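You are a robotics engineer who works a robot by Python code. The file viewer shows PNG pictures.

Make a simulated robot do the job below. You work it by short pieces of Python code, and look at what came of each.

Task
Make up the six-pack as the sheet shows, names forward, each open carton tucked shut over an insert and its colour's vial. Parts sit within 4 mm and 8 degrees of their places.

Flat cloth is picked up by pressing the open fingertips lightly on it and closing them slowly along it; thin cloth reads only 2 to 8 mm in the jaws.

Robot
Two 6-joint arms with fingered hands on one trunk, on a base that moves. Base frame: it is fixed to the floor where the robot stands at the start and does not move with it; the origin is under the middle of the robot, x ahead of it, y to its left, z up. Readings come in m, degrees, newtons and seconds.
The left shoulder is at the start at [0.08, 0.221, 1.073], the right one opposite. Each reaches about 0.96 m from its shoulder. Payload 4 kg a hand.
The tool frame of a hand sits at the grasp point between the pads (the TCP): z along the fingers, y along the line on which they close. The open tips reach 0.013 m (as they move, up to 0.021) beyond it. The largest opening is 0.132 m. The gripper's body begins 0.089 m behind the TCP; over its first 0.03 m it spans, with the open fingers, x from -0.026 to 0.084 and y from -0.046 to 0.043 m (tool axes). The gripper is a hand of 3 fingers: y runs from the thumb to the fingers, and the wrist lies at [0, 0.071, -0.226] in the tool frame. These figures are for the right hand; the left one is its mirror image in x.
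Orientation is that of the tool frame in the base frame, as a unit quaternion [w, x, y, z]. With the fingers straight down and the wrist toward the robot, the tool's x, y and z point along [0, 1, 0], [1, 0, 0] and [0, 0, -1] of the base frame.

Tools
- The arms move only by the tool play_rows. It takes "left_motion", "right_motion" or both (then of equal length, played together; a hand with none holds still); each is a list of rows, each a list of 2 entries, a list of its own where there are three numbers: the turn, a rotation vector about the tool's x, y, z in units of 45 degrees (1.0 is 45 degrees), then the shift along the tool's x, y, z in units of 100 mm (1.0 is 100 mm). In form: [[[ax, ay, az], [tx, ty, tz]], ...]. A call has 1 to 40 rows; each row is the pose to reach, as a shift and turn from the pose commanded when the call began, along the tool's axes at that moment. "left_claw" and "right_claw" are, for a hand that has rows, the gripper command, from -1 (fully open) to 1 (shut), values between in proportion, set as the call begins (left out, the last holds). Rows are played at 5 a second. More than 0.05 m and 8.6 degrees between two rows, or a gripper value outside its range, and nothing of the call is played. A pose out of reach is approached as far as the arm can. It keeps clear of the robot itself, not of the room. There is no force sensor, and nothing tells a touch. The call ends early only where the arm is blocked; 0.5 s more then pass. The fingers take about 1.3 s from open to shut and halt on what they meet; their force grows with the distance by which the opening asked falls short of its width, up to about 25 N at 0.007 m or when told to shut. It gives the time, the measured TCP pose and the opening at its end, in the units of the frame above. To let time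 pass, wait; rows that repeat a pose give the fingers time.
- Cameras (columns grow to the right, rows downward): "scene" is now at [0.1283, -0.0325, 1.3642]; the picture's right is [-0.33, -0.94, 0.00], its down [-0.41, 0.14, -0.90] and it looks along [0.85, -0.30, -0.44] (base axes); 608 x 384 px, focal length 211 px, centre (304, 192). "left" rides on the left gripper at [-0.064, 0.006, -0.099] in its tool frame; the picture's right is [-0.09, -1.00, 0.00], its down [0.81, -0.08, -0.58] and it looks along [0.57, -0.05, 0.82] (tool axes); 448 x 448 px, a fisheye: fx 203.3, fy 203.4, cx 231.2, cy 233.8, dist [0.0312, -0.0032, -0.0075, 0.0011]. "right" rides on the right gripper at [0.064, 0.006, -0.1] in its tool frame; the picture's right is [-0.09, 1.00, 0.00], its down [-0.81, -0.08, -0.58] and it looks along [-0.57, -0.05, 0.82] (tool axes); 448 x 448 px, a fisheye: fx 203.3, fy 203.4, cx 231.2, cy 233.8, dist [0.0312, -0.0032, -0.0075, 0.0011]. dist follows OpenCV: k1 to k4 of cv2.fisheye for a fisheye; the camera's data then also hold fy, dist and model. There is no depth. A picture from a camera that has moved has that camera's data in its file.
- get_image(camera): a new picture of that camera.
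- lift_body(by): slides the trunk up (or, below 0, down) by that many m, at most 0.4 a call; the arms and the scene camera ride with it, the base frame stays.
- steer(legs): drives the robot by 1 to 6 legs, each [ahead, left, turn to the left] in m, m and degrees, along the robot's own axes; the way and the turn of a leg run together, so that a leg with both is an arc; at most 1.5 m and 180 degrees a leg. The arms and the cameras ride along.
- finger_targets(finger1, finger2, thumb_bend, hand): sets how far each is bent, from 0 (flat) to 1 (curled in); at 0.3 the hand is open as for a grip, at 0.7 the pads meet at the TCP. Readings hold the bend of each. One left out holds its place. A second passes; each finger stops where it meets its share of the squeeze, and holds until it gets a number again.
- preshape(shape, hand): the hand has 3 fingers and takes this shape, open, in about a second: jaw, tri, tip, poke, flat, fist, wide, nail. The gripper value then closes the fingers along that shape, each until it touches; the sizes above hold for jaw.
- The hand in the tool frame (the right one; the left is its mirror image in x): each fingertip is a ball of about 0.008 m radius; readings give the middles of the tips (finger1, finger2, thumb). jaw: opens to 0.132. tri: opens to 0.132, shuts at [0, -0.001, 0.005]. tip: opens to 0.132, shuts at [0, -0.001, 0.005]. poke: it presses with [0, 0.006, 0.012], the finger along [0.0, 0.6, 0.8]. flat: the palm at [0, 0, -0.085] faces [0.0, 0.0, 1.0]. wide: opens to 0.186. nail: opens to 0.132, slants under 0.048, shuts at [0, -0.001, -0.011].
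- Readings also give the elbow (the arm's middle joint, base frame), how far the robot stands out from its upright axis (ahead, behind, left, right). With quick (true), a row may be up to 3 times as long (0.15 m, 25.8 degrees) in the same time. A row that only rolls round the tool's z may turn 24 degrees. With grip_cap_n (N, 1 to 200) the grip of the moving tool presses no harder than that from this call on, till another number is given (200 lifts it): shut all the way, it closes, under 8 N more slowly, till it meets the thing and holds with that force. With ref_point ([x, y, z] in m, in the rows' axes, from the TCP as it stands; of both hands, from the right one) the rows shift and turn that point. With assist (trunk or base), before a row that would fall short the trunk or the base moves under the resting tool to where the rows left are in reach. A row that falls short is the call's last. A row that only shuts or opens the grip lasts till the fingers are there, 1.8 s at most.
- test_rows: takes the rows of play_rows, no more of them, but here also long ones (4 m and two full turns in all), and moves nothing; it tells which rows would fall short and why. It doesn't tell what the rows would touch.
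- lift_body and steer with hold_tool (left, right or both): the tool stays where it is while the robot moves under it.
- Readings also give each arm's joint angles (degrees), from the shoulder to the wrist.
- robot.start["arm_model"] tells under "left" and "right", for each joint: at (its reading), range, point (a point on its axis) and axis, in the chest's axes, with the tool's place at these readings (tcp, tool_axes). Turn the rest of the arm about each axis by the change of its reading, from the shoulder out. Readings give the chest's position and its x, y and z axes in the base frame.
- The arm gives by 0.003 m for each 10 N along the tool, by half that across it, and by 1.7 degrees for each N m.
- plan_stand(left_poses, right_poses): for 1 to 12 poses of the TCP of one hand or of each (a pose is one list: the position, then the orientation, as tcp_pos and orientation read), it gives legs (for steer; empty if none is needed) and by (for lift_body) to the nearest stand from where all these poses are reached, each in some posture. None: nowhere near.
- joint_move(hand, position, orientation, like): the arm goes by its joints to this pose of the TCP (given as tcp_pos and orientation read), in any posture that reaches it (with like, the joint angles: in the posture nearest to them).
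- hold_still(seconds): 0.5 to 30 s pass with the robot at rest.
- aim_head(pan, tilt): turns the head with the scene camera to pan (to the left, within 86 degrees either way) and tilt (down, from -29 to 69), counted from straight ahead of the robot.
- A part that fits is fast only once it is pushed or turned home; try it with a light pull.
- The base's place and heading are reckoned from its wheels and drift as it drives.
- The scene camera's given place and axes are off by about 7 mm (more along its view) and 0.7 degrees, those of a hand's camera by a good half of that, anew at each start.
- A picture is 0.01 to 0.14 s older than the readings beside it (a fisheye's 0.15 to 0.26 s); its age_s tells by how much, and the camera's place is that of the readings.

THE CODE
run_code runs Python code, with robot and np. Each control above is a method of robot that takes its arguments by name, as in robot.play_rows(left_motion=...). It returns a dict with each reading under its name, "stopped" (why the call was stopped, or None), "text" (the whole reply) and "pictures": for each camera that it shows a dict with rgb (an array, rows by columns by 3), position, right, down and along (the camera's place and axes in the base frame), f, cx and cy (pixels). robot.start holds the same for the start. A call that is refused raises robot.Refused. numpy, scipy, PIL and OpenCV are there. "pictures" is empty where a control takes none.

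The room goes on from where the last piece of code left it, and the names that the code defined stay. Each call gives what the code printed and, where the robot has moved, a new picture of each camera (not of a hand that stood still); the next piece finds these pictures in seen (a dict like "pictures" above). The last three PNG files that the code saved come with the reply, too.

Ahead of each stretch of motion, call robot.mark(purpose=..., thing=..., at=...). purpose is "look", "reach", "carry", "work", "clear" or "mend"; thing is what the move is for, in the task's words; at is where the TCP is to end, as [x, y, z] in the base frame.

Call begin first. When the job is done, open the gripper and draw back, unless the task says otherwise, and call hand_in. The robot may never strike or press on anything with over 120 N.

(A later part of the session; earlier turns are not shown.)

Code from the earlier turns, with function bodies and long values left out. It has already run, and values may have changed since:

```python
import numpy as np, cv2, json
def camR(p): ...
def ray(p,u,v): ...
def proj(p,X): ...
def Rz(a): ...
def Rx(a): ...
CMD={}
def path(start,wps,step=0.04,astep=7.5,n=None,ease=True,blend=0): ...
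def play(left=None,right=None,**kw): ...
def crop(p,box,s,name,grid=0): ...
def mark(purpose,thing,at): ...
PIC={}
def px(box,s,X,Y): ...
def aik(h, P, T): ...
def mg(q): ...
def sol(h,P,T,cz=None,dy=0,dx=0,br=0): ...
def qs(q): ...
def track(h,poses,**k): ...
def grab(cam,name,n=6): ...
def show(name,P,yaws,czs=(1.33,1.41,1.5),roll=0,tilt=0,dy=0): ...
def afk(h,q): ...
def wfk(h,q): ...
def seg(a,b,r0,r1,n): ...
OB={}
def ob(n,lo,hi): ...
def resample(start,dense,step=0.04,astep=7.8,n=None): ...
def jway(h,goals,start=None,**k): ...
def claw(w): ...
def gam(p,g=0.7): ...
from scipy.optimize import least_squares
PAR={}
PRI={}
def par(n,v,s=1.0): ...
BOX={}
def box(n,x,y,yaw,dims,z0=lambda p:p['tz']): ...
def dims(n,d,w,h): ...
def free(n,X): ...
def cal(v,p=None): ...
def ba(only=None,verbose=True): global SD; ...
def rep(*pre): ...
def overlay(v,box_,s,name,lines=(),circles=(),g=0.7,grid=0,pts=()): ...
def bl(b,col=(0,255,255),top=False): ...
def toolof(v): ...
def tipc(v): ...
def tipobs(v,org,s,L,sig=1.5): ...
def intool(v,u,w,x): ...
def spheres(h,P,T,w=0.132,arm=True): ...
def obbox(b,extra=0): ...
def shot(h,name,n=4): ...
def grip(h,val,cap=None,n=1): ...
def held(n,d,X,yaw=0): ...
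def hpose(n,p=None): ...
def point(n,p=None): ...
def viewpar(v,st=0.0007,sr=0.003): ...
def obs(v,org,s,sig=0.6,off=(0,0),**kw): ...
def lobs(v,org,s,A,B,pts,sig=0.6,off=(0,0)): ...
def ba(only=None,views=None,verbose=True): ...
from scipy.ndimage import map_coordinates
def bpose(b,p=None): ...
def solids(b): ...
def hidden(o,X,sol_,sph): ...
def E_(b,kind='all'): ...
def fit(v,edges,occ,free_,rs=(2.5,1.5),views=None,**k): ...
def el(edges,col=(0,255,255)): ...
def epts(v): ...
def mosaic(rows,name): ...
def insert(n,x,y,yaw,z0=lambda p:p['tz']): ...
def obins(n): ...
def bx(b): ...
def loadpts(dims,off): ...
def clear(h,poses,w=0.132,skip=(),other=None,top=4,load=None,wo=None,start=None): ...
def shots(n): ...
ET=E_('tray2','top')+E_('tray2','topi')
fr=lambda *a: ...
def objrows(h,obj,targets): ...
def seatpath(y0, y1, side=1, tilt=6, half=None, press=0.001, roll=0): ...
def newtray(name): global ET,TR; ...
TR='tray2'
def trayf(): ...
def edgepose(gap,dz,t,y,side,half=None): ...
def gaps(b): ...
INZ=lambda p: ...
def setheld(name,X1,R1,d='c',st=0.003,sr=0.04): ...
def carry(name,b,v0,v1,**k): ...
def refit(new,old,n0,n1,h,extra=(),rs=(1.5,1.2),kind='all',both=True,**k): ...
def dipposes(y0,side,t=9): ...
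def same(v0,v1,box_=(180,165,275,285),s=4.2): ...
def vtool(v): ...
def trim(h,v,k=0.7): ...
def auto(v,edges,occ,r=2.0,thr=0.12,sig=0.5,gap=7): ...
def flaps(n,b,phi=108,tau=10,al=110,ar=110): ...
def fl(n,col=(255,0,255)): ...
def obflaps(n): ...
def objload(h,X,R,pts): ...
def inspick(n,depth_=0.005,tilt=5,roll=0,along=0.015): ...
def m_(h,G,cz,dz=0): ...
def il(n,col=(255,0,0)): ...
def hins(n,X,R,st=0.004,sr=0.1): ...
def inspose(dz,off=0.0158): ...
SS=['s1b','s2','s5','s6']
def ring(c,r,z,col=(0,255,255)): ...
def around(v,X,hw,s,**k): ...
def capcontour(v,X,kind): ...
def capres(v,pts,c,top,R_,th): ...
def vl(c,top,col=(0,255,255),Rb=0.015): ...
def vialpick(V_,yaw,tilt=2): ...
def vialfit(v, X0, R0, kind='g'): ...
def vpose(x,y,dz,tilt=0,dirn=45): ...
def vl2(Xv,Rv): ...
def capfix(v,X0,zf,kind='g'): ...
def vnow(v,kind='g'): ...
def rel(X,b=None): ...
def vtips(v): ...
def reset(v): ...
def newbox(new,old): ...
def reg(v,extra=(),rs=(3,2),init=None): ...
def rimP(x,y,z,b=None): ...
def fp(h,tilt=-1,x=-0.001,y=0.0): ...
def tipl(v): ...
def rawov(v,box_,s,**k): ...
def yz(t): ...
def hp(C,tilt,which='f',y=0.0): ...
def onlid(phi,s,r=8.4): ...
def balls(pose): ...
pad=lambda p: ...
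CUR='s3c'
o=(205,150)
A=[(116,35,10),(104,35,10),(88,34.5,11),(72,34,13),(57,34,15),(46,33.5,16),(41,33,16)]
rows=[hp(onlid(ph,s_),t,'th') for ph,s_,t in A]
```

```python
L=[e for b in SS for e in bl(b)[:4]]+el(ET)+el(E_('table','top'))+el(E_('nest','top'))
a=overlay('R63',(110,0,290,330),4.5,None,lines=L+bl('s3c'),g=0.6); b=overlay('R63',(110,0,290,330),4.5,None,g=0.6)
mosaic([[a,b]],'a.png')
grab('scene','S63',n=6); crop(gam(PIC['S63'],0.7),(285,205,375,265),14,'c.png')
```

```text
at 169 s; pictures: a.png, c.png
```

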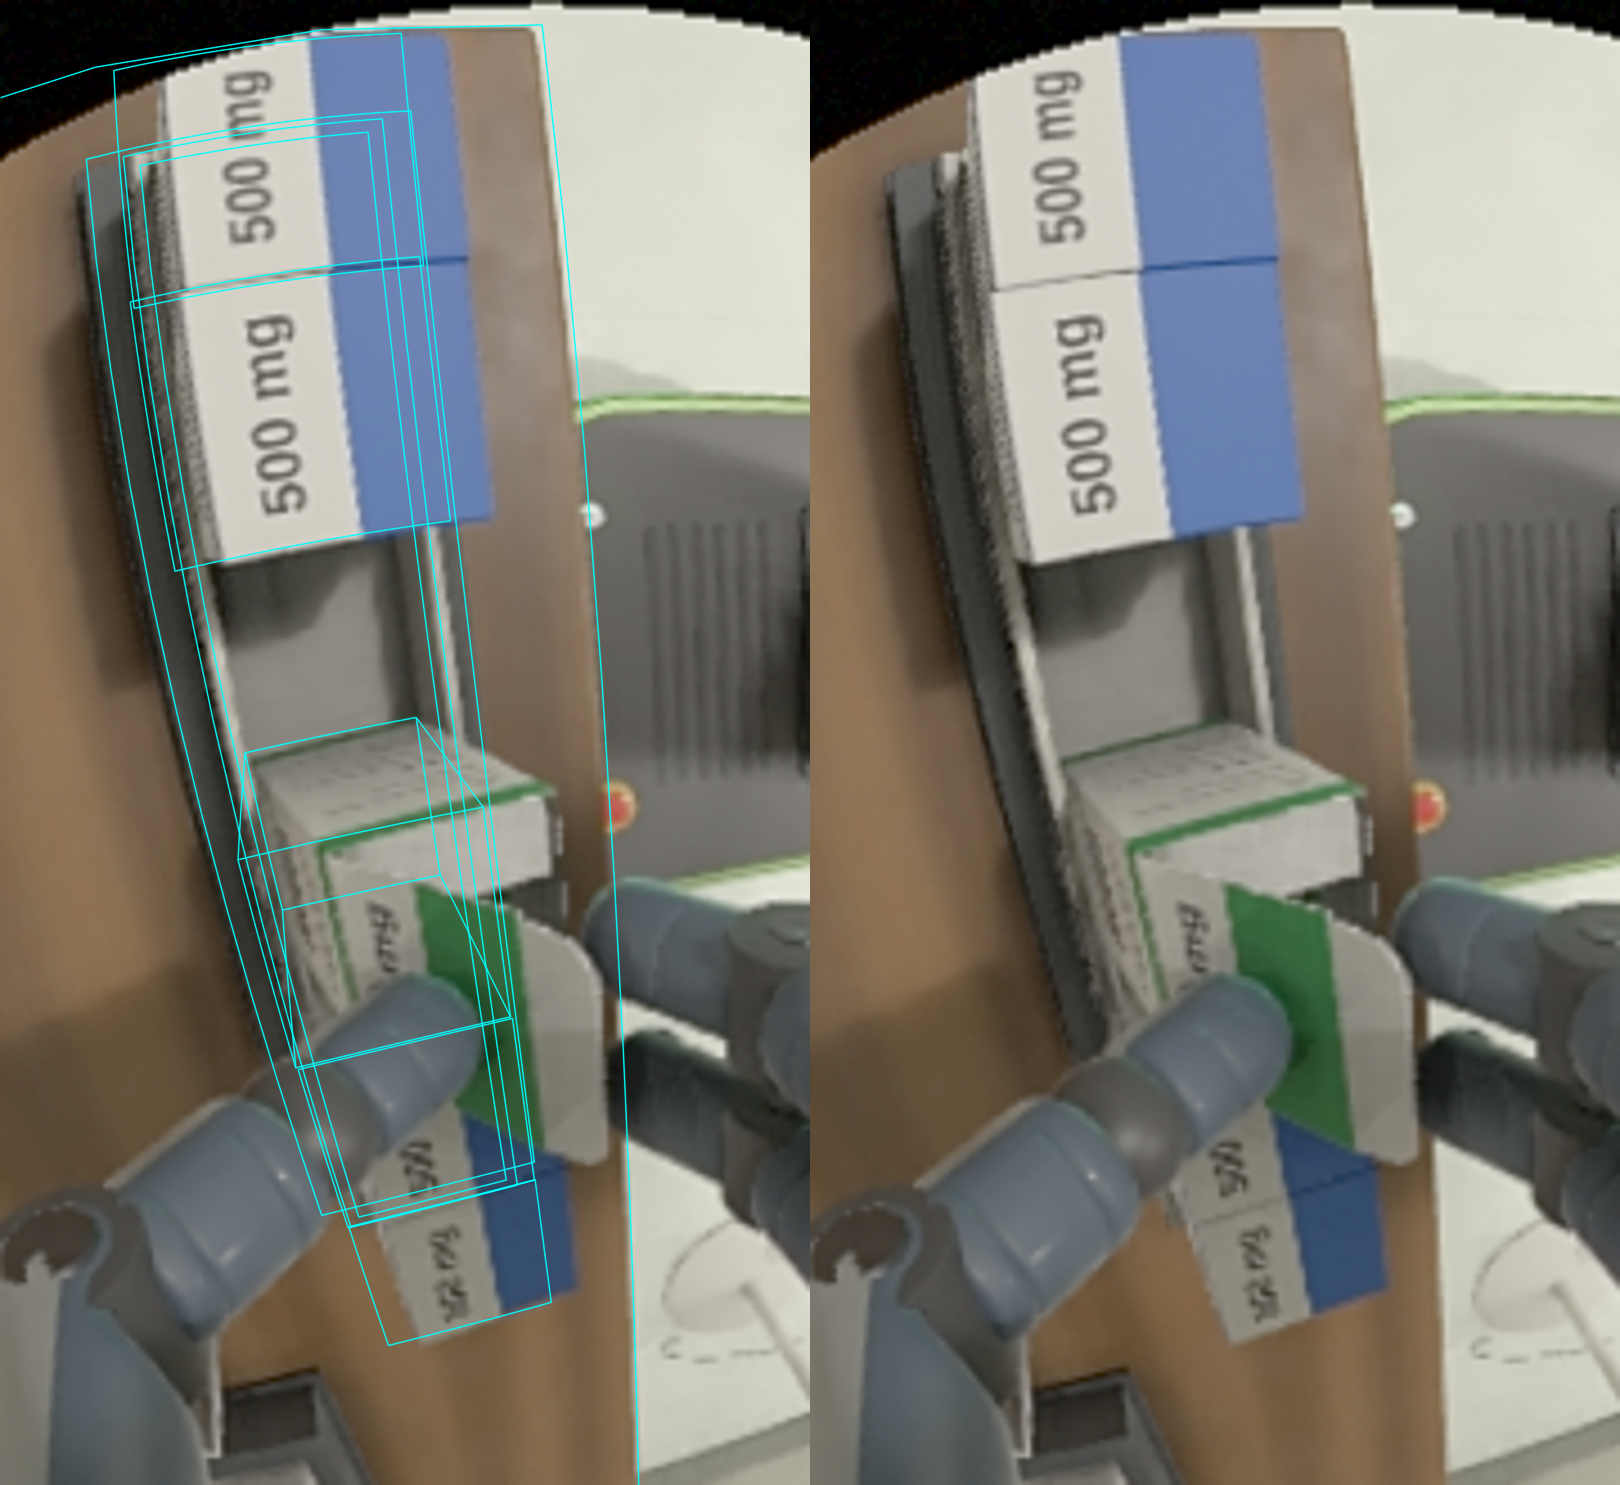

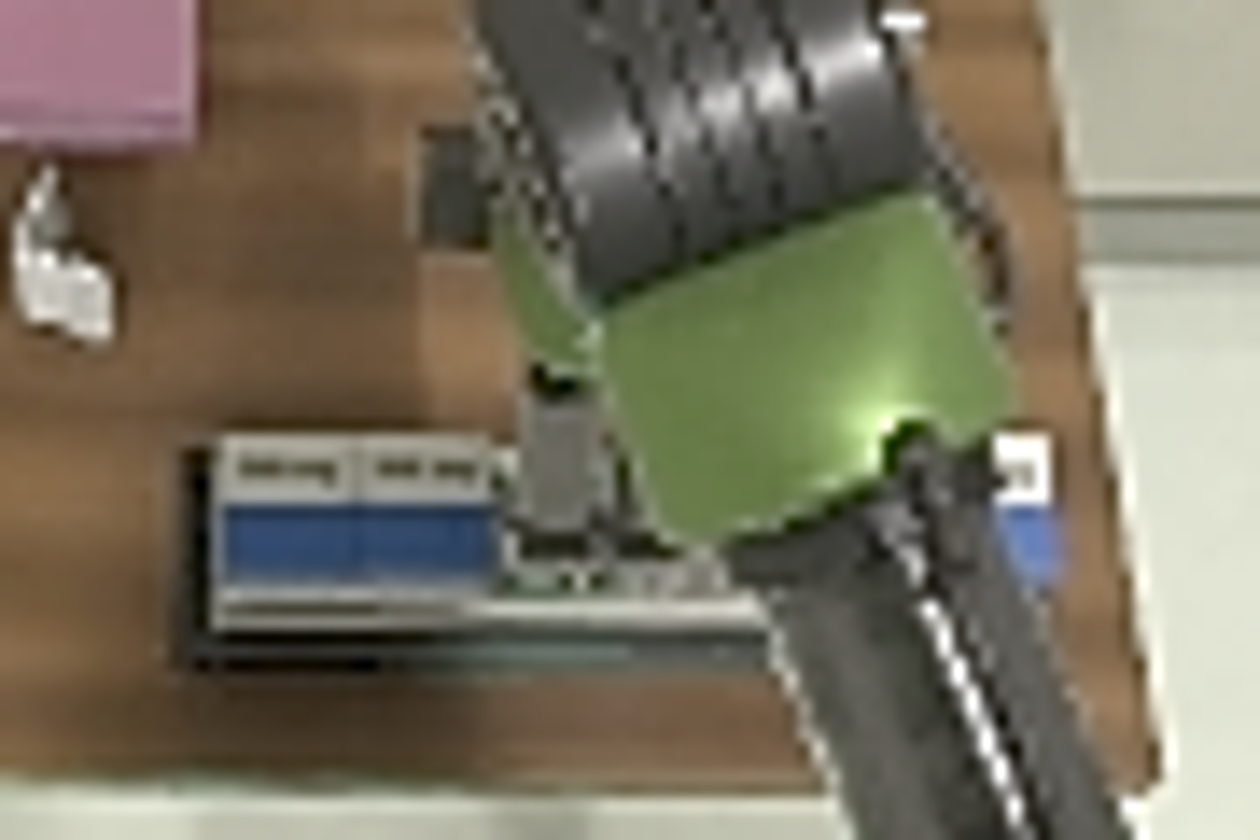

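```python
GEO=dict(ll=36.8,tl=11.6,hx=18.5,hz=0.3,lw=18.6)
def Ryy(t): c,s=np.cos(t),np.sin(t); return np.array([[c,0,s],[0,1,0],[-s,0,c]])
def cpts(x,G=GEO):
    # x: dx,dy,dz (mm, rim centre), pitch, yaw, roll, phi, tau (deg); points in W
    R=Rz(x[4])@Ryy(np.radians(x[3]))@Rx(x[5]); O=rimP(*(np.array(x[:3])/1000)); f=np.radians(x[6]); g=f-np.radians(x[7]); P={}
    for a,sx in(('F',-1),('B',1)):
        for b,sy in(('L',1),('R',-1)):
            P[a+b+'T']=[18.9*sx,19.1*sy,0]; P[a+b+'B']=[18.9*sx,19.1*sy,-66.9]
    for b,sy in(('L',1),('R',-1)):
        h=np.array([G['hx'],sy*G['lw'],G['hz']]); e=h+G['ll']*np.array([-np.cos(f),0,np.sin(f)]); t=e+G['tl']*np.array([-np.cos(g),0,np.sin(g)])-[0,sy*4,0]
        P['h'+b]=h; P['e'+b]=e; P['t'+b]=t
    return {k:O+R@np.array(v)/1000 for k,v in P.items()},O,R
CE=[('FRT','BRT'),('FRT','FLT'),('FLT','BLT'),('BLT','BRT'),('FRT','FRB'),('BRT','BRB'),('FRB','BRB'),('hR','eR'),('hL','eL'),('eL','eR'),('tL','tR'),('eR','tR'),('eL','tL')]
def cl(x,col=(0,255,255),G=GEO):
    P=cpts(x,G)[0]; return [(P[a],P[b],col if a[0] in 'FB' else (255,0,255)) for a,b in CE]
def cfit(v,org,sc,L,x0,sg=(3,1,2,6,1,0.5,20,20),free=(),pts={}):
    p=cal(v); q=dict(PIC[v]); q['right'],q['down'],q['along']=np.eye(3); x0=np.array(x0,float)
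    RY={k:np.array([ray(q,*px(org,sc,X,Y)) for X,Y in U]) for k,U in L.items()}
    def res(z,det=False):
        G=dict(GEO); G.update(zip(free,z[8:])); P=cpts(z[:8],G)[0]; o={}
        for k,r_ in RY.items():
            a,b=k.split('-'); N=np.cross(P[a]-p['position'],P[b]-p['position']); N/=np.linalg.norm(N); o[k]=r_@(N@camR(p))*p['f']
        for k,(X,Y) in pts.items(): o[k]=proj(p,P[k])[0]-px(org,sc,X,Y)
        if det: return o
        return np.r_[np.concatenate(list(o.values()))/0.5,(z[:8]-x0)/sg,(z[8:]-[GEO[k] for k in free])/1.0]
    s=least_squares(res,np.r_[x0,[GEO[k] for k in free]],loss='soft_l1',f_scale=2); sd=np.sqrt(np.diag(np.linalg.inv(s.jac.T@s.jac)))
    print(' '.join('%s=%.1f(%.1f)'%t for t in zip(['dx','dy','dz','pitch','yaw','roll','phi','tau']+list(free),s.x,sd)),{k:np.round(e,1).tolist() for k,e in res(s.x,True).items() if np.abs(e).max()>0.9})
    x=s.x[:8]; _,O,R=cpts(x); B=(vtips(v)-O)@R*1000; print('balls in carton frame',np.round(B,1).tolist())
    return x,B
def lidc(B,phi):
    f=np.radians(phi); d=np.array([B[0]-GEO['hx'],B[2]-GEO['hz']]); return np.round([d@[-np.cos(f),np.sin(f)],d@[np.sin(f),np.cos(f)]],1)
reset('R63')
for k in range(3): PAR[f'R63.t{k}']=PAR[f'R62.t{k}']; PAR[f'R63.r{k}']=PAR[f'R62.r{k}']
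auto('R63',E_('table','top'),[TR,CUR]+SS,r=2.5); ba(only=fr(),views=['R63'],verbose=False); rep('R63')
L63={'FRT-FLT':[(584,300),(586,345),(593,420),(595,470)],'FRT-BRT':[(200,331),(350,291),(520,245)],'hR-hL':[(103,360),(132,500),(165,650)],'hR-eR':[(292,418),(400,443),(490,466)],
 'eL-eR':[(494,480),(520,700),(548,940)],'hL-eL':[(400,885),(470,918),(540,949)],'tL-tR':[(664,660),(668,800),(673,950)],'FRT-FRB':[(330,105),(450,167),(520,205)],'BRT-BRB':[(10,235),(60,300)],'FRB-BRB':[(10,155),(150,120),(280,89)]}
x63,B=cfit('R63',(170,150),9,L63,[-12,0,2,-10,0,0,65,0],free=('ll','tl'),pts={'FRT':(574,235),'BRT':(97,350)})
print('thumb s,r',lidc(B[2],x63[6]),'finger',lidc(B[0],x63[6]))
overlay('R63',(160,150,300,290),9,'b.png',lines=cl(x63),g=0.7,circles=tipc('R63'),grid=10)
```

```text
R63 t0=-0.5(0.5) r0=0.2(0.1) t1=-0.3(0.7) r1=0.0(0.1) t2=0.3(0.7) r2=0.0(0.1)
dx=-12.9(0.1) dy=0.9(0.2) dz=4.2(0.6) pitch=-9.4(0.5) yaw=-0.3(0.3) roll=0.3(0.2) phi=64.7(0.8) tau=-1.7(6.0) ll=36.6(0.5) tl=11.6(1.0) {}
balls in carton frame [[-13.4, -11.9, 33.4], [-12.8, 12.7, 34.1], [16.0, 1.1, 22.6]]
thumb s,r [21.2  7.3] finger [ 43.6 -14.7]
at 169 s; pictures: b.png
```

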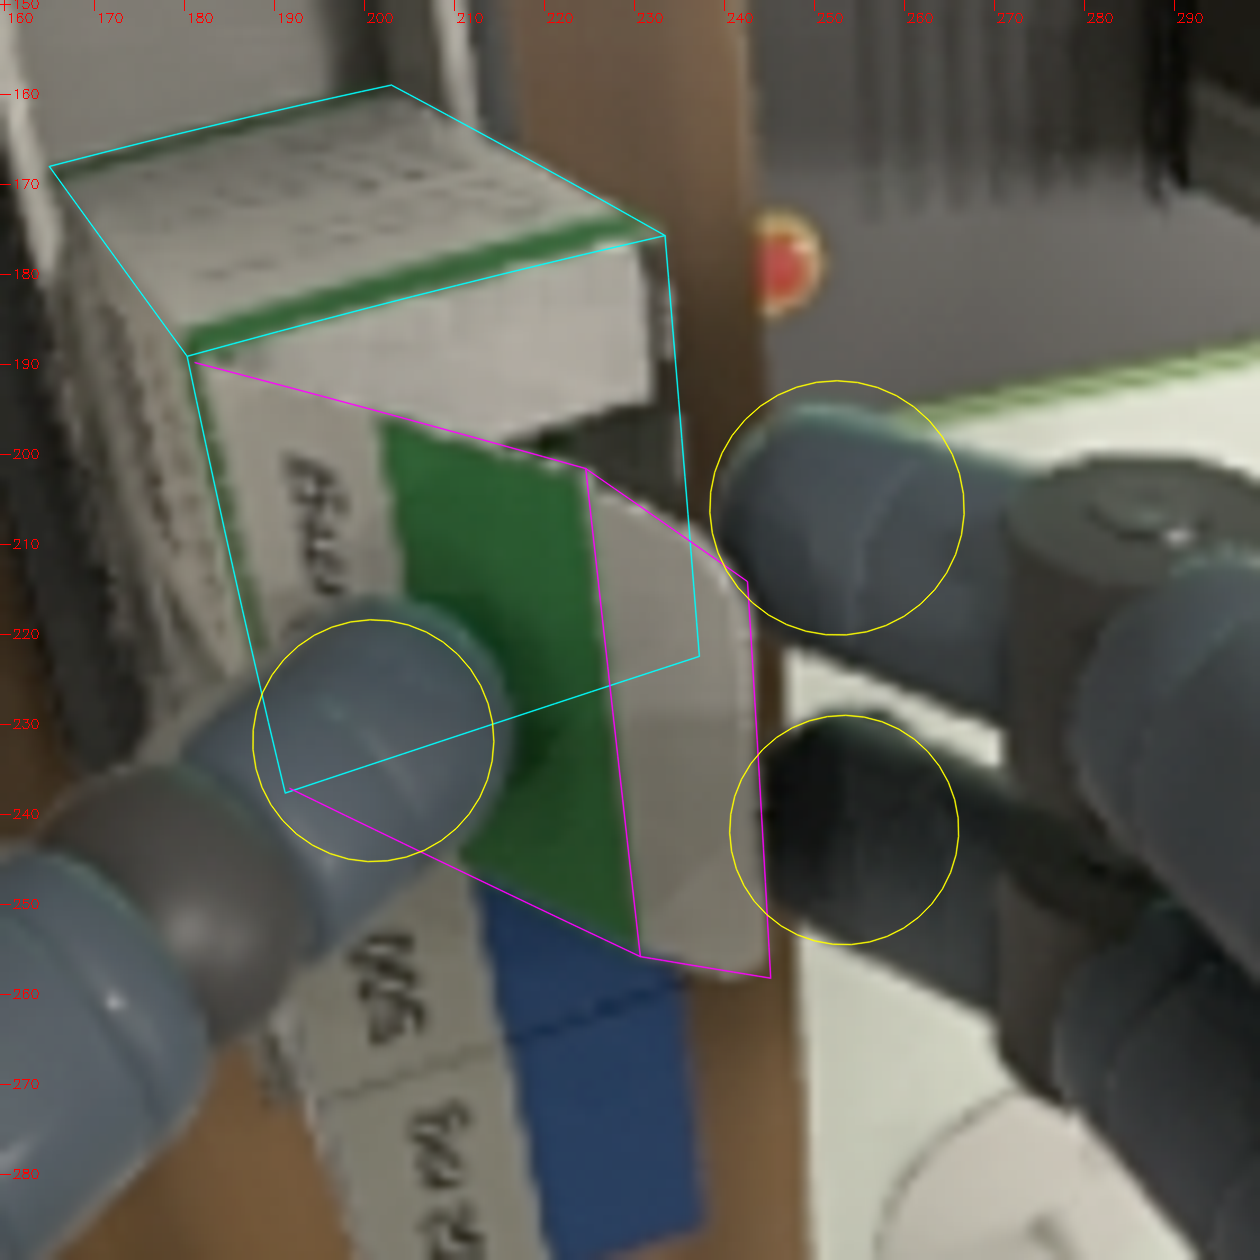

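```python
P,T=CMD['right']
rows=[(P+[x,0,z],T) for x,z in((0.003,-0.0012),(0.0075,-0.003),(0.0115,-0.0045),(0.0135,-0.005))]
mark('mend','tray and green carton',rows[-1][0])
r=play(right=rows)
P,T=CMD['right']
TIP={'f':np.array([0.038,0.0055]),'th':np.array([-0.039,0.004])}
g=hp(onlid(122,54,0),4,'th'); print(np.round(g[0]-P,4),balls(g))
rows=[(P+[0,0,0.001],T),(P+[0.001,0,0.003],T)]+path((P+[0.001,0,0.003],T),[g],step=0.008,astep=4)
clear('right',rows,w=0.06)
mark('reach','tuck flap of the green carton',g[0])
r=play(right=rows,right_claw=claw(0.06))
shot('right','R64',n=8); reg('R64',init='R62'); print(PIC['R64']['tips'],rel(vtips('R64')))
def vc(v): return [(c,0.008) for c in vtips(v)]
overlay('R64',(140,140,300,300),8,'b.png',lines=[e for b in SS for e in bl(b)[:4]]+cl([0,0,0,0,0,0,90,0]),g=0.7,circles=vc('R64'),grid=10)
```

```text
t 170.7 stopped None chest [0.28, -0.0042, 1.4722]
  right [ 0.4083 -0.0978  0.928 ] err mm [1.5 0.1 2.3] deg 0.1 w 0.0132 q [-21.4, -4.9, 0.0, 113.1, -8.5, -85.6, -159.7]
[0.0105 0.     0.0216] [array([-29.9,  49.7]), array([47. , 45.8])]
right rows 6 step 0.007 4.0 margin 12 dq 3 | s3c 14mm r0 th; s2 22mm r0 th; tray2 53mm r0 th; s1b 54mm r0 th
t 172.4 stopped None chest [0.28, -0.0042, 1.4722]
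  right [ 0.4178 -0.0967  0.9481] err mm [0.6 1.2 0.8] deg 0.3 w 0.0593 q [-24.3, -9.9, 0.0, 120.4, -14.6, -77.2, -156.6]
R64 t0=-1.5(0.3) r0=0.1(0.1) t1=-0.8(0.3) r1=0.0(0.1) t2=-1.0(0.2) r2=0.1(0.1)
[[ 0.0125  0.0369  0.0061]
 [-0.012   0.0376  0.005 ]
 [ 0.     -0.039   0.0041]] [[-27.8 -11.6  50.7]
 [-28.2  12.9  51.7]
 [ 48.2   0.2  47.6]]
at 172 s; pictures: scene, right, b.png
```

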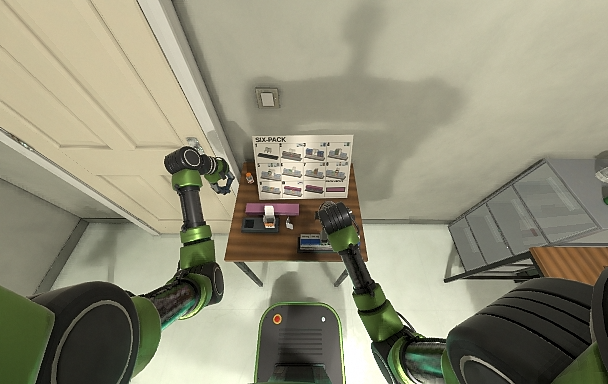

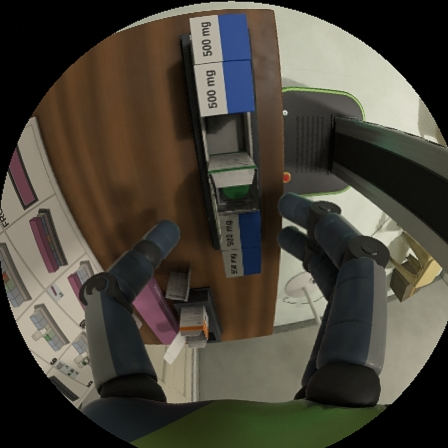

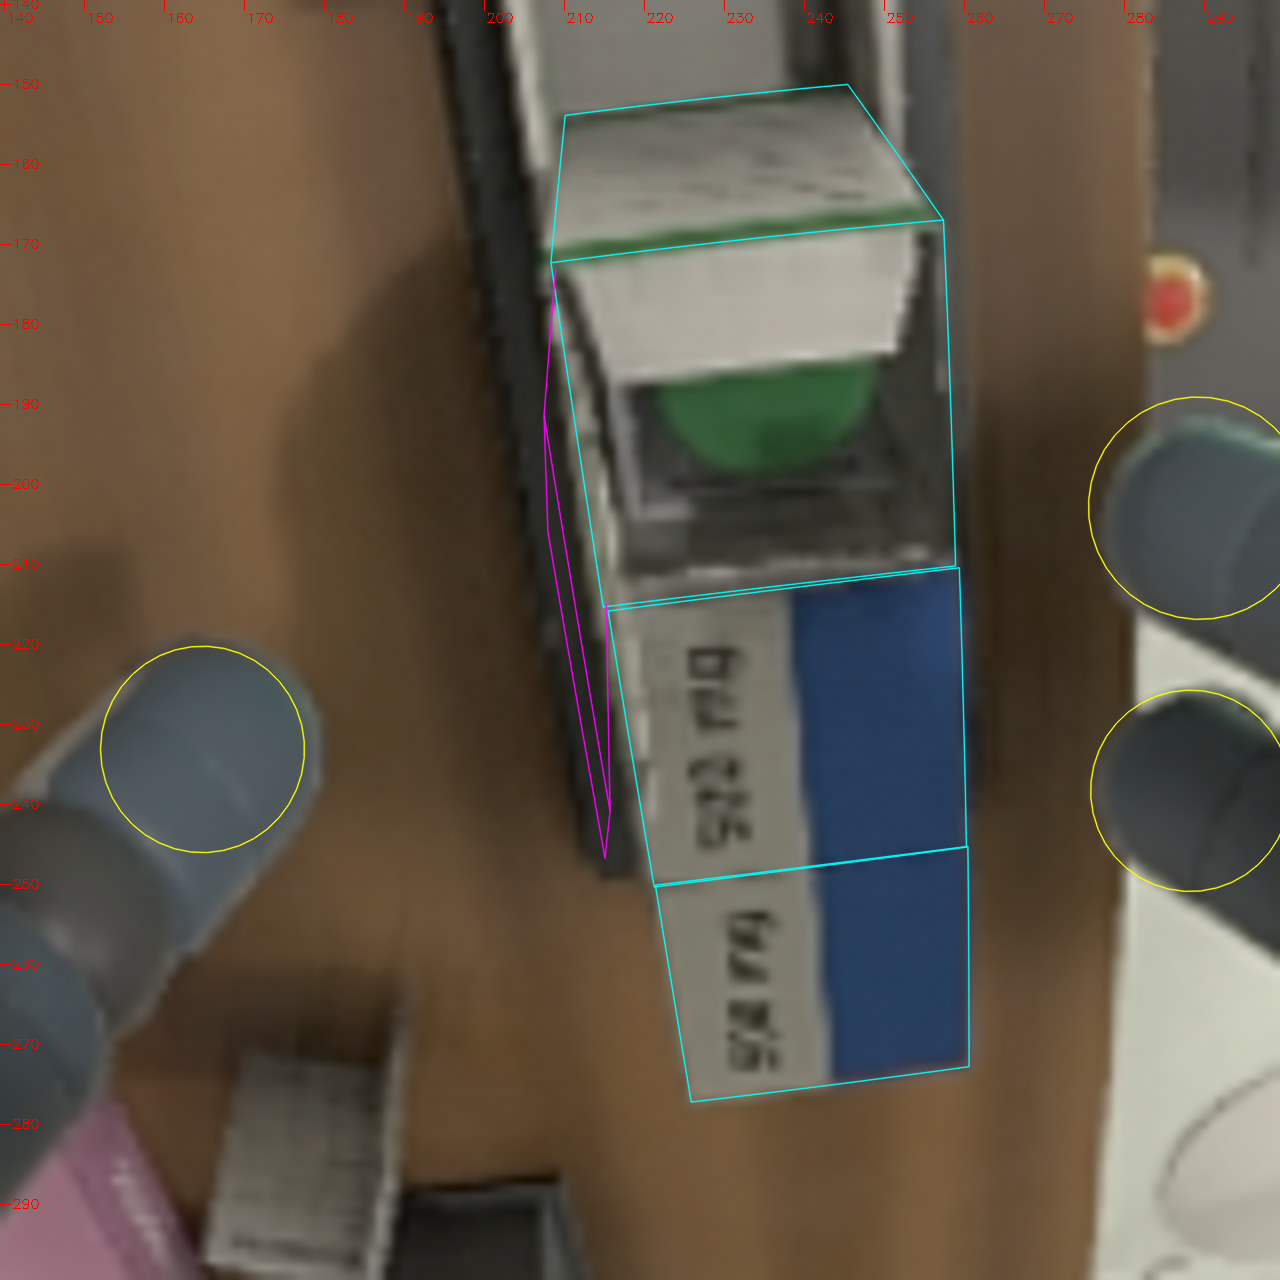

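```python
trim('right','R64',0.8)
TIP={'f':np.array([0.0372,0.0055]),'th':np.array([-0.039,0.0041])}
GEO.update(ll=36.8,tl=11.6)
def U(a): a=np.radians(a); return np.array([-np.cos(a),np.sin(a)])
def Nn(a): a=np.radians(a); return np.array([np.sin(a),np.cos(a)])
H0=np.array([GEO['hx'],GEO['hz']])
s0=40.
opn=[H0+(s0-8*np.radians(a-86))*U(a)-7.8*Nn(a) for a in(86,98,112,126,135,138)]
g0=hp(H0+41*U(80)-10*Nn(80),4)
rows=path(CMD['right'],[g0],step=0.014,ease=True)[:-1]+[g0]+[hp(c,4) for c in opn]
pre=hp(H0+55*U(121),4,'th')
back=[hp(opn[-1]+[-3,1.5],4),hp(opn[-1]+[-12,5.5],4)]
back+=path(back[-1],[pre],step=0.02)
for q in rows+back: print(balls(q),end='; ')
clear('right',rows+back,w=0.06)
mark('mend','lid of the green carton',rows[-1][0])
r=play(right=rows+back)
shot('right','R65',n=8); reg('R65',init='R64'); print(rel(vtips('R65')))
overlay('R65',(140,140,300,300),8,'b.png',lines=[e for b in SS for e in bl(b)[:4]]+cl([0,0,0,0,0,0,107,0]),g=0.7,circles=vc('R65'),grid=10)
```

```text
trim right [1.1 0.6 1.8] [-0.17 -0.18 -0.18]
[array([-22.2,  48.6]), array([53.9, 44.7])]; [array([-12.3,  44.6]), array([63.8, 40.7])]; [array([-2.4, 40.5]), array([73.7, 36.6])]; [array([ 1.5, 38.9]), array([77.6, 35. ])]; [array([ 7.9, 39.7]), array([84. , 35.7])]; [array([16.1, 39.3]), array([92.2, 35.4])]; [array([24.9, 36.9]), array([101.,  33.])]; [array([32.4, 32.7]), array([108.5,  28.8])]; [array([36.4, 29.3]), array([112.5,  25.3])]; [array([37.6, 28. ]), array([113.7,  24.1])]; [array([34.6, 29.5]), array([110.7,  25.6])]; [array([25.6, 33.5]), array([101.7,  29.6])]; [array([14.6, 37.1]), array([90.7, 33.2])]; [array([-3.7, 43. ]), array([72.4, 39.1])]; [array([-22.,  49.]), array([54.1, 45.1])]; [array([-29.3,  51.4]), array([46.8, 47.4])]; right rows 16 step 0.019 0.0 margin 12 dq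 3 | s3c 26mm r10 f; s2 27mm r10 f; s1b 49mm r10 f; s5 52mm r10 f
t 176.3 stopped None chest [0.2801, -0.0042, 1.4722]
  right [ 0.4159 -0.0973  0.9483] err mm [-1.1  0.6 -0.7] deg 0.1 w 0.0599 q [-24.4, -10.2, 0.0, 120.8, -14.6, -77.4, -156.6]
R65 t0=-1.2(0.3) r0=0.1(0.1) t1=-1.0(0.3) r1=-0.2(0.1) t2=0.1(0.2) r2=-0.1(0.1)
[[-29.5 -11.8  51. ]
 [-30.   12.7  52.1]
 [ 46.5   0.2  48.2]]
at 176 s; pictures: scene, b.png
```

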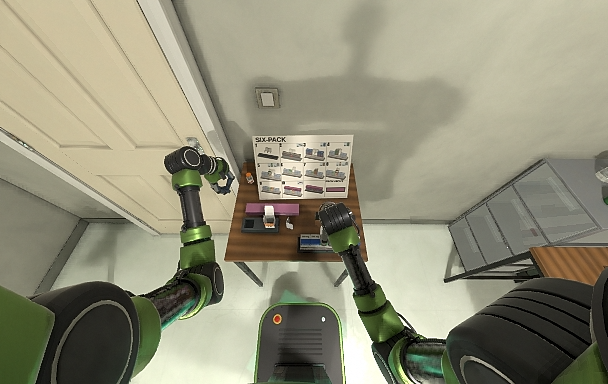

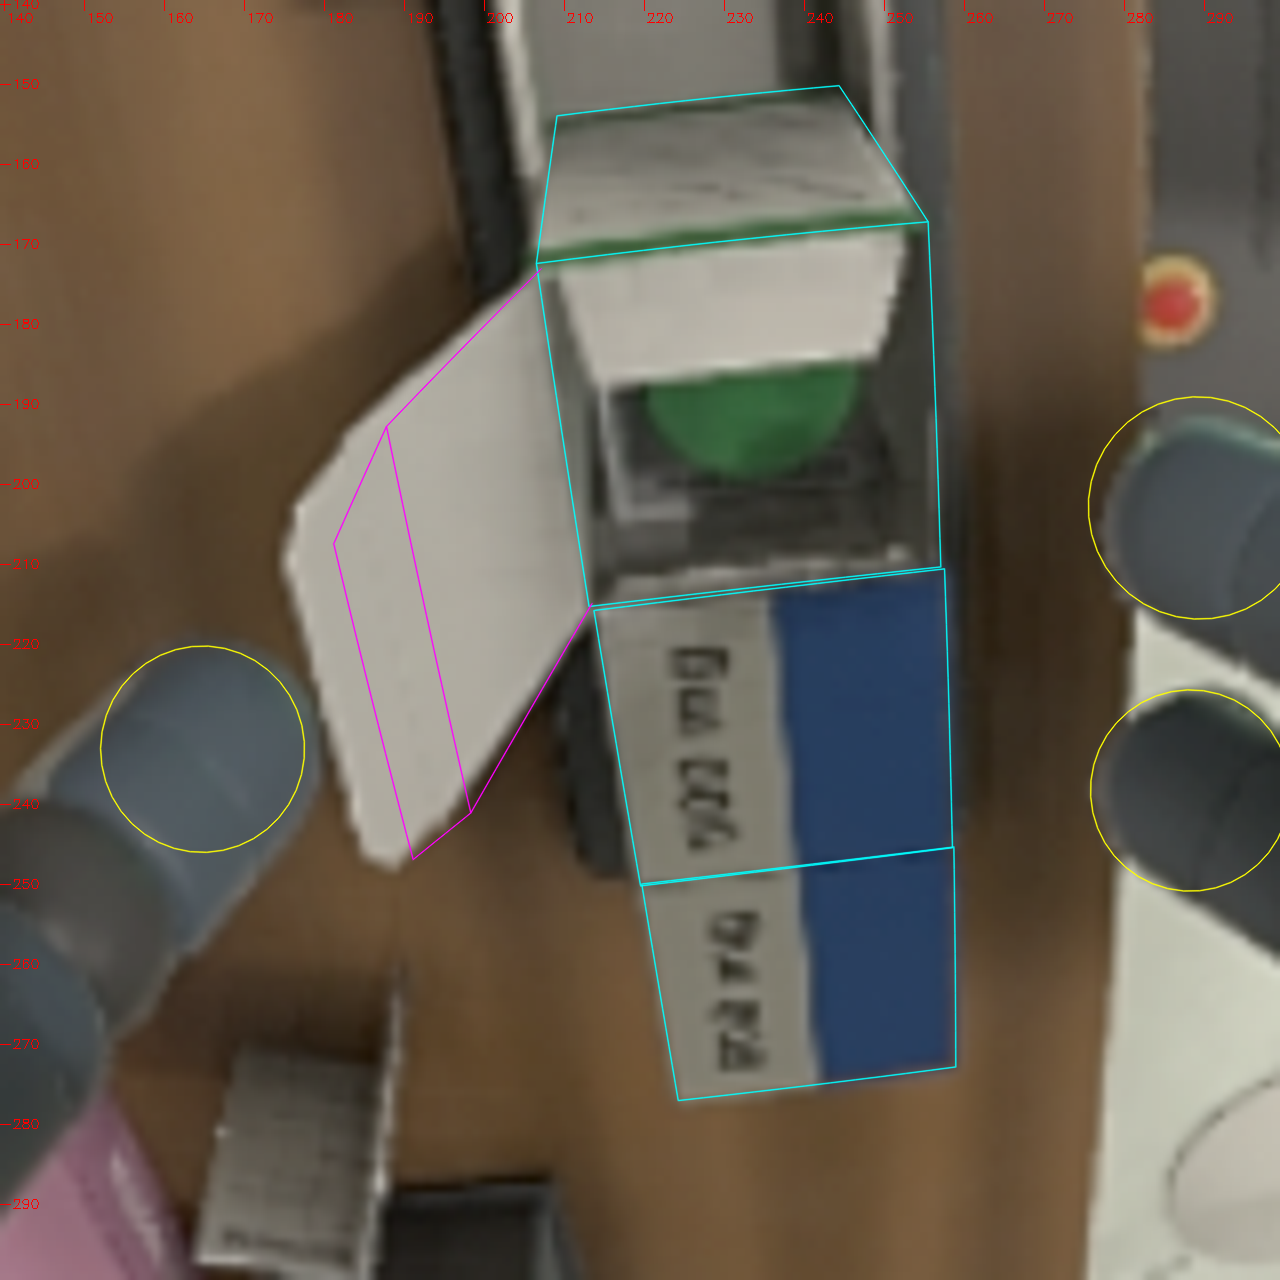

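```python
L65={'FRT-FLT':[(930,300),(934,450),(938,540)],'FRT-BRT':[(600,258),(750,240),(890,226)],'hR-hL':[(550,350),(570,480)],'hR-eR':[(500,303),(420,370),(350,432)],
 'hL-eL':[(570,640),(520,722),(470,795)],'tL-tR':[(290,600),(320,710),(350,810)],'FRT-FRB':[(850,105),(890,167),(915,203)],'FRB-BRB':[(570,112),(700,98),(820,88)]}
x65,B=cfit('R65',(140,140),8,L65,[0,0,0,0,0,0,111,0],sg=(1,1,0.3,1,0.5,0.3,20,3),free=('tl',))
print('thumb',lidc(B[2],x65[6]))
def chain(psi,tau):
    t=np.radians(tau); ll,tl=GEO['ll'],GEO['tl']; phi=psi+np.degrees(np.arctan2(tl*np.sin(t),ll+tl*np.cos(t)))
    E=H0+ll*U(phi); return phi,E,E+tl*U(phi-tau)
def foldpath(seq,nu,r=8.0):
    # seq: (psi,tau,tilt); the ball starts on the tip edge with its normal nu degrees behind the line; rolls without slip
    psi0,tau0,t0=seq[0]; out=[]
    for psi,tau,tl_ in seq:
        phi,E,Tp=chain(psi,tau); n=psi0+nu+(tl_-t0)*0; g=phi-tau
        over=(n-g)-90      # how far the face has turned past tangency
        roll=r*np.radians(tl_-t0)
        if over<=0: C=Tp+r*U(n); s=GEO['tl']
        else: s=GEO['tl']-r*np.radians(over)-min(roll,0)*0; C=E+s*U(g)+(r+0.2)*Nn(g)
        out.append((C,tl_,phi,s))
    return out
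def foldsim(seq,nu,r=8.0):
    # incremental no-slip: contact normal angle n (W) turns with the hand while on the edge
    psi,tau,t=seq[0]; n=psi+nu; s=GEO['tl']; phi,E,Tp=chain(psi,tau); g=phi-tau; out=[(Tp+r*U(n),t,phi,s)]; face=False
    for a,b in zip(seq,seq[1:]):
        for f in np.linspace(0,1,41)[1:]:
            psi,tau,t2=np.array(a)*(1-f)+np.array(b)*f; phi,E,Tp=chain(psi,tau); g2=phi-tau
            if not face:
                n+=t2-t
                if n-g2>=90: face=True
            else: s+=r*np.radians((g2-g)-(t2-t))
            g,t=g2,t2
        out.append((E+s*U(g)+r*Nn(g) if face else Tp+r*U(n),t,phi,s))
    return out
seq=[(94,4,4),(93,20,4),(93.5,40,3),(96,60,0),(99,80,-4),(102.5,100,-8),(106,118,-12),(109,134,-16)]
for o_,s_ in zip(foldsim(seq,40),seq): print(s_,np.round(o_[0],1),round(o_[2]),round(o_[3],1))
```

```text
dx=0.2(0.2) dy=0.0(0.2) dz=0.1(0.3) pitch=-0.1(0.6) yaw=0.5(0.4) roll=-0.0(0.2) phi=110.7(1.1) tau=-2.7(3.0) tl=12.8(0.9) {'hL-eL': [-0.2, -0.9, -0.9]}
balls in carton frame [[-29.6, -11.8, 50.9], [-30.0, 12.7, 52.0], [46.4, 0.0, 48.0]]
thumb [54.5  9.2]
(94, 4, 4) [27.4 54.3] 95 11.6
(93, 20, 4) [26.6 53.9] 98 11.6
(93.5, 40, 3) [26.8 52.4] 103 11.6
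(96, 60, 0) [28.2 50. ] 109 11.6
(99, 80, -4) [29.5 46.7] 115 11.5
(102.5, 100, -8) [30.7 43. ] 121 10.0
(106, 118, -12) [31.5 39.6] 124 8.6
(109, 134, -16) [31.5 37.2] 125 7.0
at 176 s; pictures: none, as the robot has not moved
```

```python
trim('right','R65',0.8)
GEO.update(ll=36.8,tl=12.2)
TIP={'f':np.array([0.0380,0.0055]),'th':np.array([-0.0382,0.0041])}
def tipc_(psi,nu): return H0+49.0*U(psi)+8*U(psi+nu)
rows=[hp(tipc_(a,n_),4,'th') for a,n_ in((110,52),(105,47),(99.5,43),(95.5,42),(94,42))]
for q in rows: print(balls(q),end='; ')
mark('work','tuck flap of the green carton',hp([31.5,37.5],-16,'th')[0])
r=play(right=rows)
shot('right','R66',n=8); reg('R66',init='R65'); print(rel(vtips('R66')))
a=overlay('R66',(140,150,260,270),7,None,lines=cl([0,0,0,0,0,0,95,4]),g=0.7,circles=vc('R66'),grid=10); b=overlay('R66',(140,150,260,270),7,None,g=0.7)
mosaic([[a,b]],'a.png')
```

```text
trim right [-0.4  0.5  0.5] [-0.16 -0.45 -0.02]
[array([-33.2,  52.7]), array([42.9, 48.8])]; [array([-37.9,  55.3]), array([38.2, 51.4])]; [array([-43.2,  57.4]), array([32.9, 53.5])]; [array([-47. ,  58.4]), array([29.1, 54.5])]; [array([-48.4,  58.7]), array([27.7, 54.7])]; t 177.6 stopped None chest [0.2797, -0.0042, 1.4722]
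  right [ 0.3982 -0.0963  0.9558] err mm [-0.5  1.6 -0.5] deg 0.5 w 0.0599 q [-25.8, -12.1, 0.0, 123.7, -15.1, -79.1, -155.6]
R66 t0=-2.9(0.3) r0=0.2(0.1) t1=-0.2(0.3) r1=-0.2(0.1) t2=0.2(0.2) r2=-0.2(0.1)
[[-45.7 -11.3  56.9]
 [-46.1  13.2  58. ]
 [ 30.3   0.7  53.6]]
at 178 s; pictures: scene, right, a.png
```

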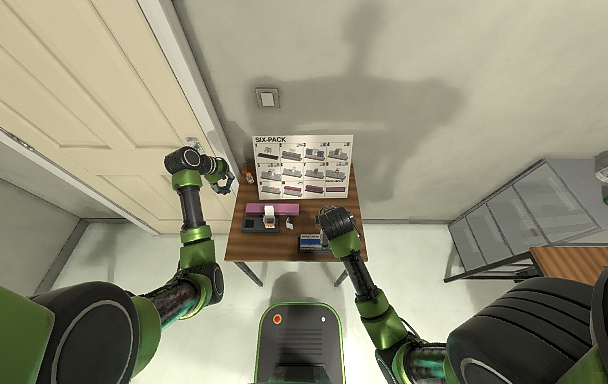

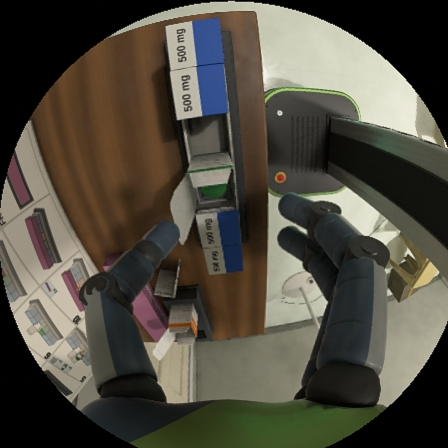

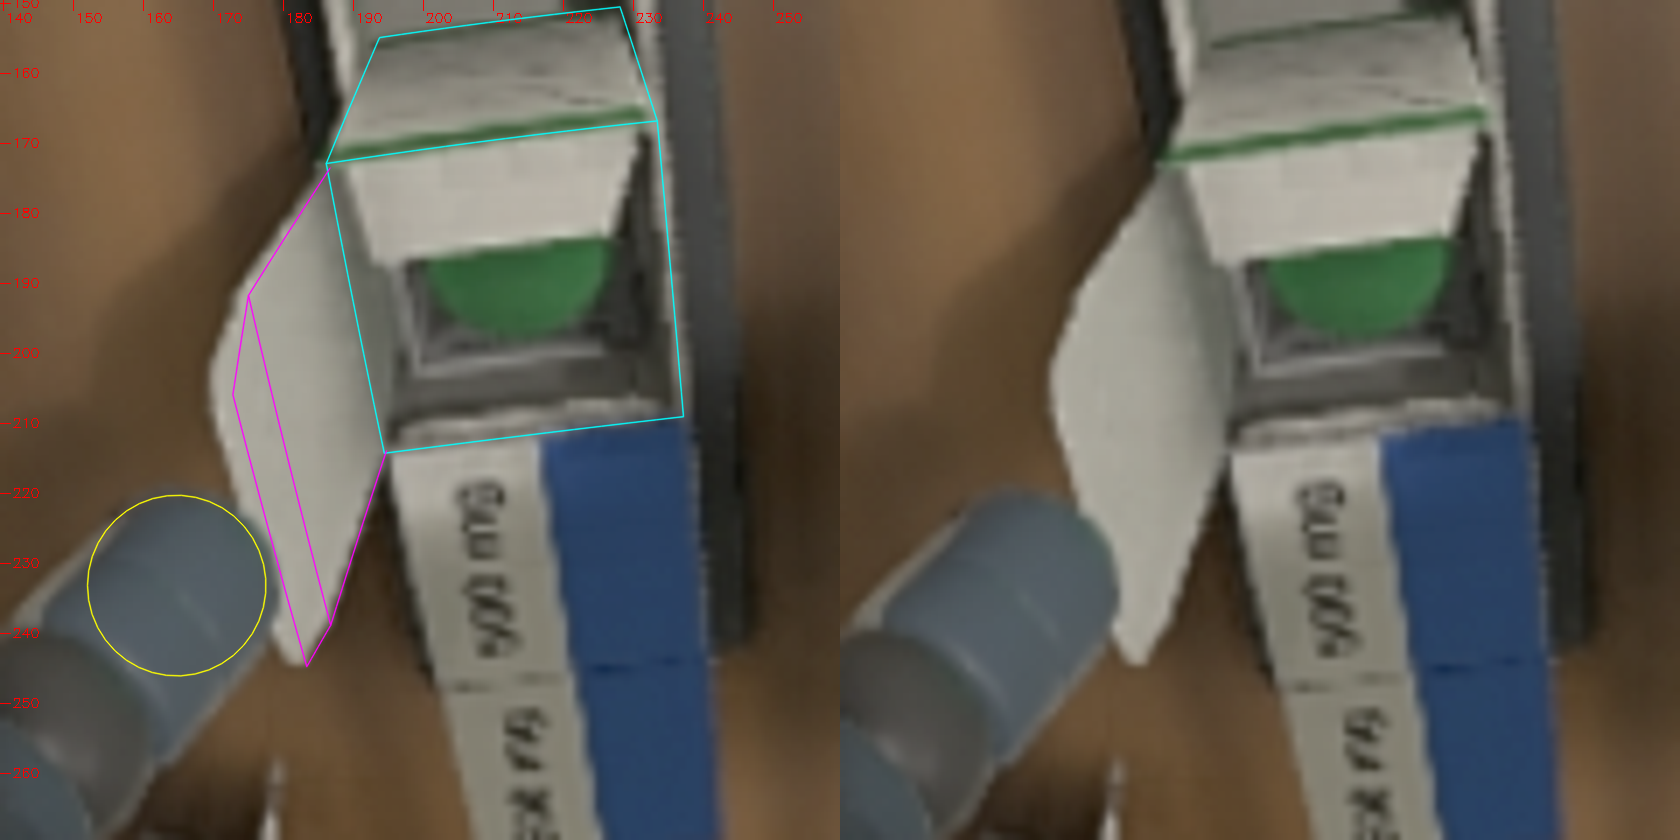

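```python
def edgepts(v,a,b,n=6,r=3.0,t0=0.12,t1=0.88):
    # strongest brightness step across the projected segment a-b, in raw pixels
    p=cal(v); im=((PIC[v]['rgb'].astype(float)/255)**2.2); ss=np.arange(-r,r+.01,0.25); out=[]
    for t in np.linspace(t0,t1,n):
        X=a+(b-a)*t; u,u2=proj(p,[X,X+(b-a)*1e-3]); tg=(u2-u)/np.linalg.norm(u2-u); nr=np.array([-tg[1],tg[0]])
        G=u+ss[:,None,None]*nr+np.linspace(-1.5,1.5,5)[None,:,None]*tg
        pr=np.stack([map_coordinates(im[...,c],[G[...,1],G[...,0]],order=1).mean(1) for c in range(3)],1)
        g=np.linalg.norm(pr[4:]-pr[:-4],axis=1); sg=ss[2:-2]; i=g.argmax(); j=slice(max(i-5,0),i+6); w=np.maximum(g[j]-0.6*g[i],0); out.append(u+nr*(w*sg[j]).sum()/w.sum())
    return out
def raw(U_): return [(u[0]+.5,u[1]+.5) for u in U_]
for v,x0,tt in(('R65',[0,0,0,0,0,0,111,0],[(0.1,0.9)]),('R66',[0.3,0,0,0,0,0,96.5,-3],[(0.05,0.2),(0.72,0.9)])):
    P=cpts(x0)[0]
    L={'hR-eR':raw(edgepts(v,P['hR'],P['eR'],t0=0.2,t1=0.95)),'hL-eL':raw(edgepts(v,P['hL'],P['eL'],t0=0.15,t1=0.95)),'tL-tR':sum([raw(edgepts(v,P['tL'],P['tR'],n=4,t0=a,t1=b)) for a,b in tt],[]),
       'FRT-BRT':raw(edgepts(v,P['FRT'],P['BRT'],r=1.6))}
    x,B=cfit(v,(0,0),1,L,x0,sg=(0.5,0.5,0.3,0.5,0.3,0.2,20,10)); print(lidc(B[2],x[6]))
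x66=x
a=overlay('R66',(160,160,205,255),14,None,lines=cl(x66),g=0.7,grid=10); b=overlay('R66',(160,160,205,255),14,None,g=0.7)
mosaic([[a,b]],'a.png')
```

```text
dx=0.3(0.3) dy=0.5(0.2) dz=0.1(0.3) pitch=0.0(0.5) yaw=0.0(0.3) roll=0.0(0.2) phi=111.2(1.0) tau=-0.2(2.8) {}
balls in carton frame [[-29.7, -12.4, 50.9], [-30.3, 12.1, 51.9], [46.2, -0.0, 48.2]]
[54.6  8.5]
dx=0.3(0.3) dy=0.3(0.2) dz=0.1(0.3) pitch=0.0(0.5) yaw=0.2(0.3) roll=0.0(0.2) phi=96.5(0.9) tau=2.4(2.2) {'hL-eL': [-2.0, 0.3, -0.0, -0.1, -0.1, -0.3]}
balls in carton frame [[-46.0, -11.6, 56.8], [-46.5, 12.9, 57.9], [29.9, 0.6, 53.5]]
[54.2  5.3]
at 178 s; pictures: a.png
```

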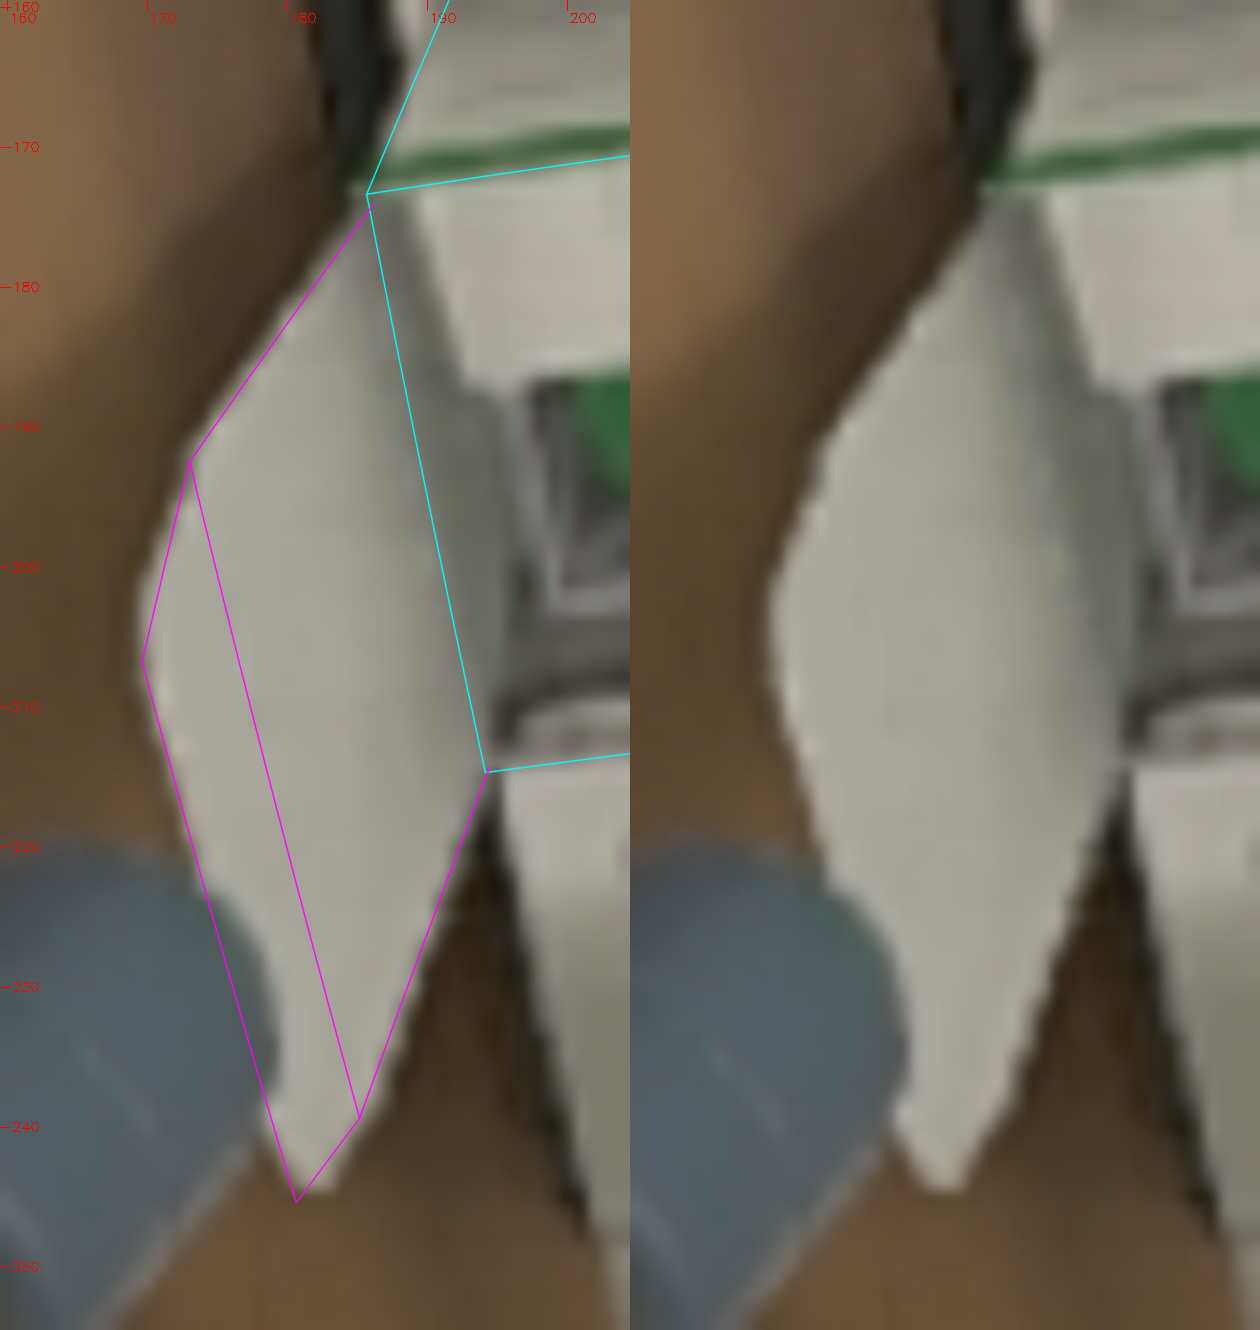

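```python
seq=[(96,3,4),(94.5,8,4),(93.5,25,4),(94,45,3),(96,62,0),(99,80,-4),(102.5,100,-8),(106,118,-12),(109,133,-16)]
FS=foldsim(seq,43,7.6)
off=balls(CMD['right'])[1]-FS[0][0]; print(off)
FR=[hp(c+off,t,'th') for c,t,_,_ in FS]
print([np.round(c,1).tolist() for c,*_ in FS])
r=play(right=FR[1:4])
shot('right','R67',n=8); reg('R67',init='R66'); print(rel(vtips('R67')))
a=overlay('R67',(140,150,260,270),7,None,lines=cl([0,0,0,0,0,0,FS[3][2],45]),g=0.7,grid=10); b=overlay('R67',(140,150,260,270),7,None,g=0.7)
mosaic([[a,b]],'a.png')
```

```text
[-1.6564  0.6949]
[[29.4, 54.0], [28.1, 54.0], [27.2, 53.3], [27.4, 51.5], [28.5, 49.3], [29.9, 46.3], [31.1, 42.5], [31.9, 39.0], [32.0, 36.6]]
t 178.5 stopped None chest [0.2797, -0.0042, 1.4722]
  right [ 0.3962 -0.0974  0.9546] err mm [-0.4  0.5  1.5] deg 0.6 w 0.0599 q [-26.0, -13.2, 0.0, 123.9, -15.3, -77.5, -154.9]
R67 t0=-0.7(0.3) r0=0.4(0.1) t1=1.1(0.3) r1=0.0(0.1) t2=-0.9(0.2) r2=-0.4(0.1)
[[-48.6 -11.8  54.6]
 [-49.2  12.7  55.8]
 [ 27.3   0.7  52.3]]
at 178 s; pictures: scene, right, a.png
```

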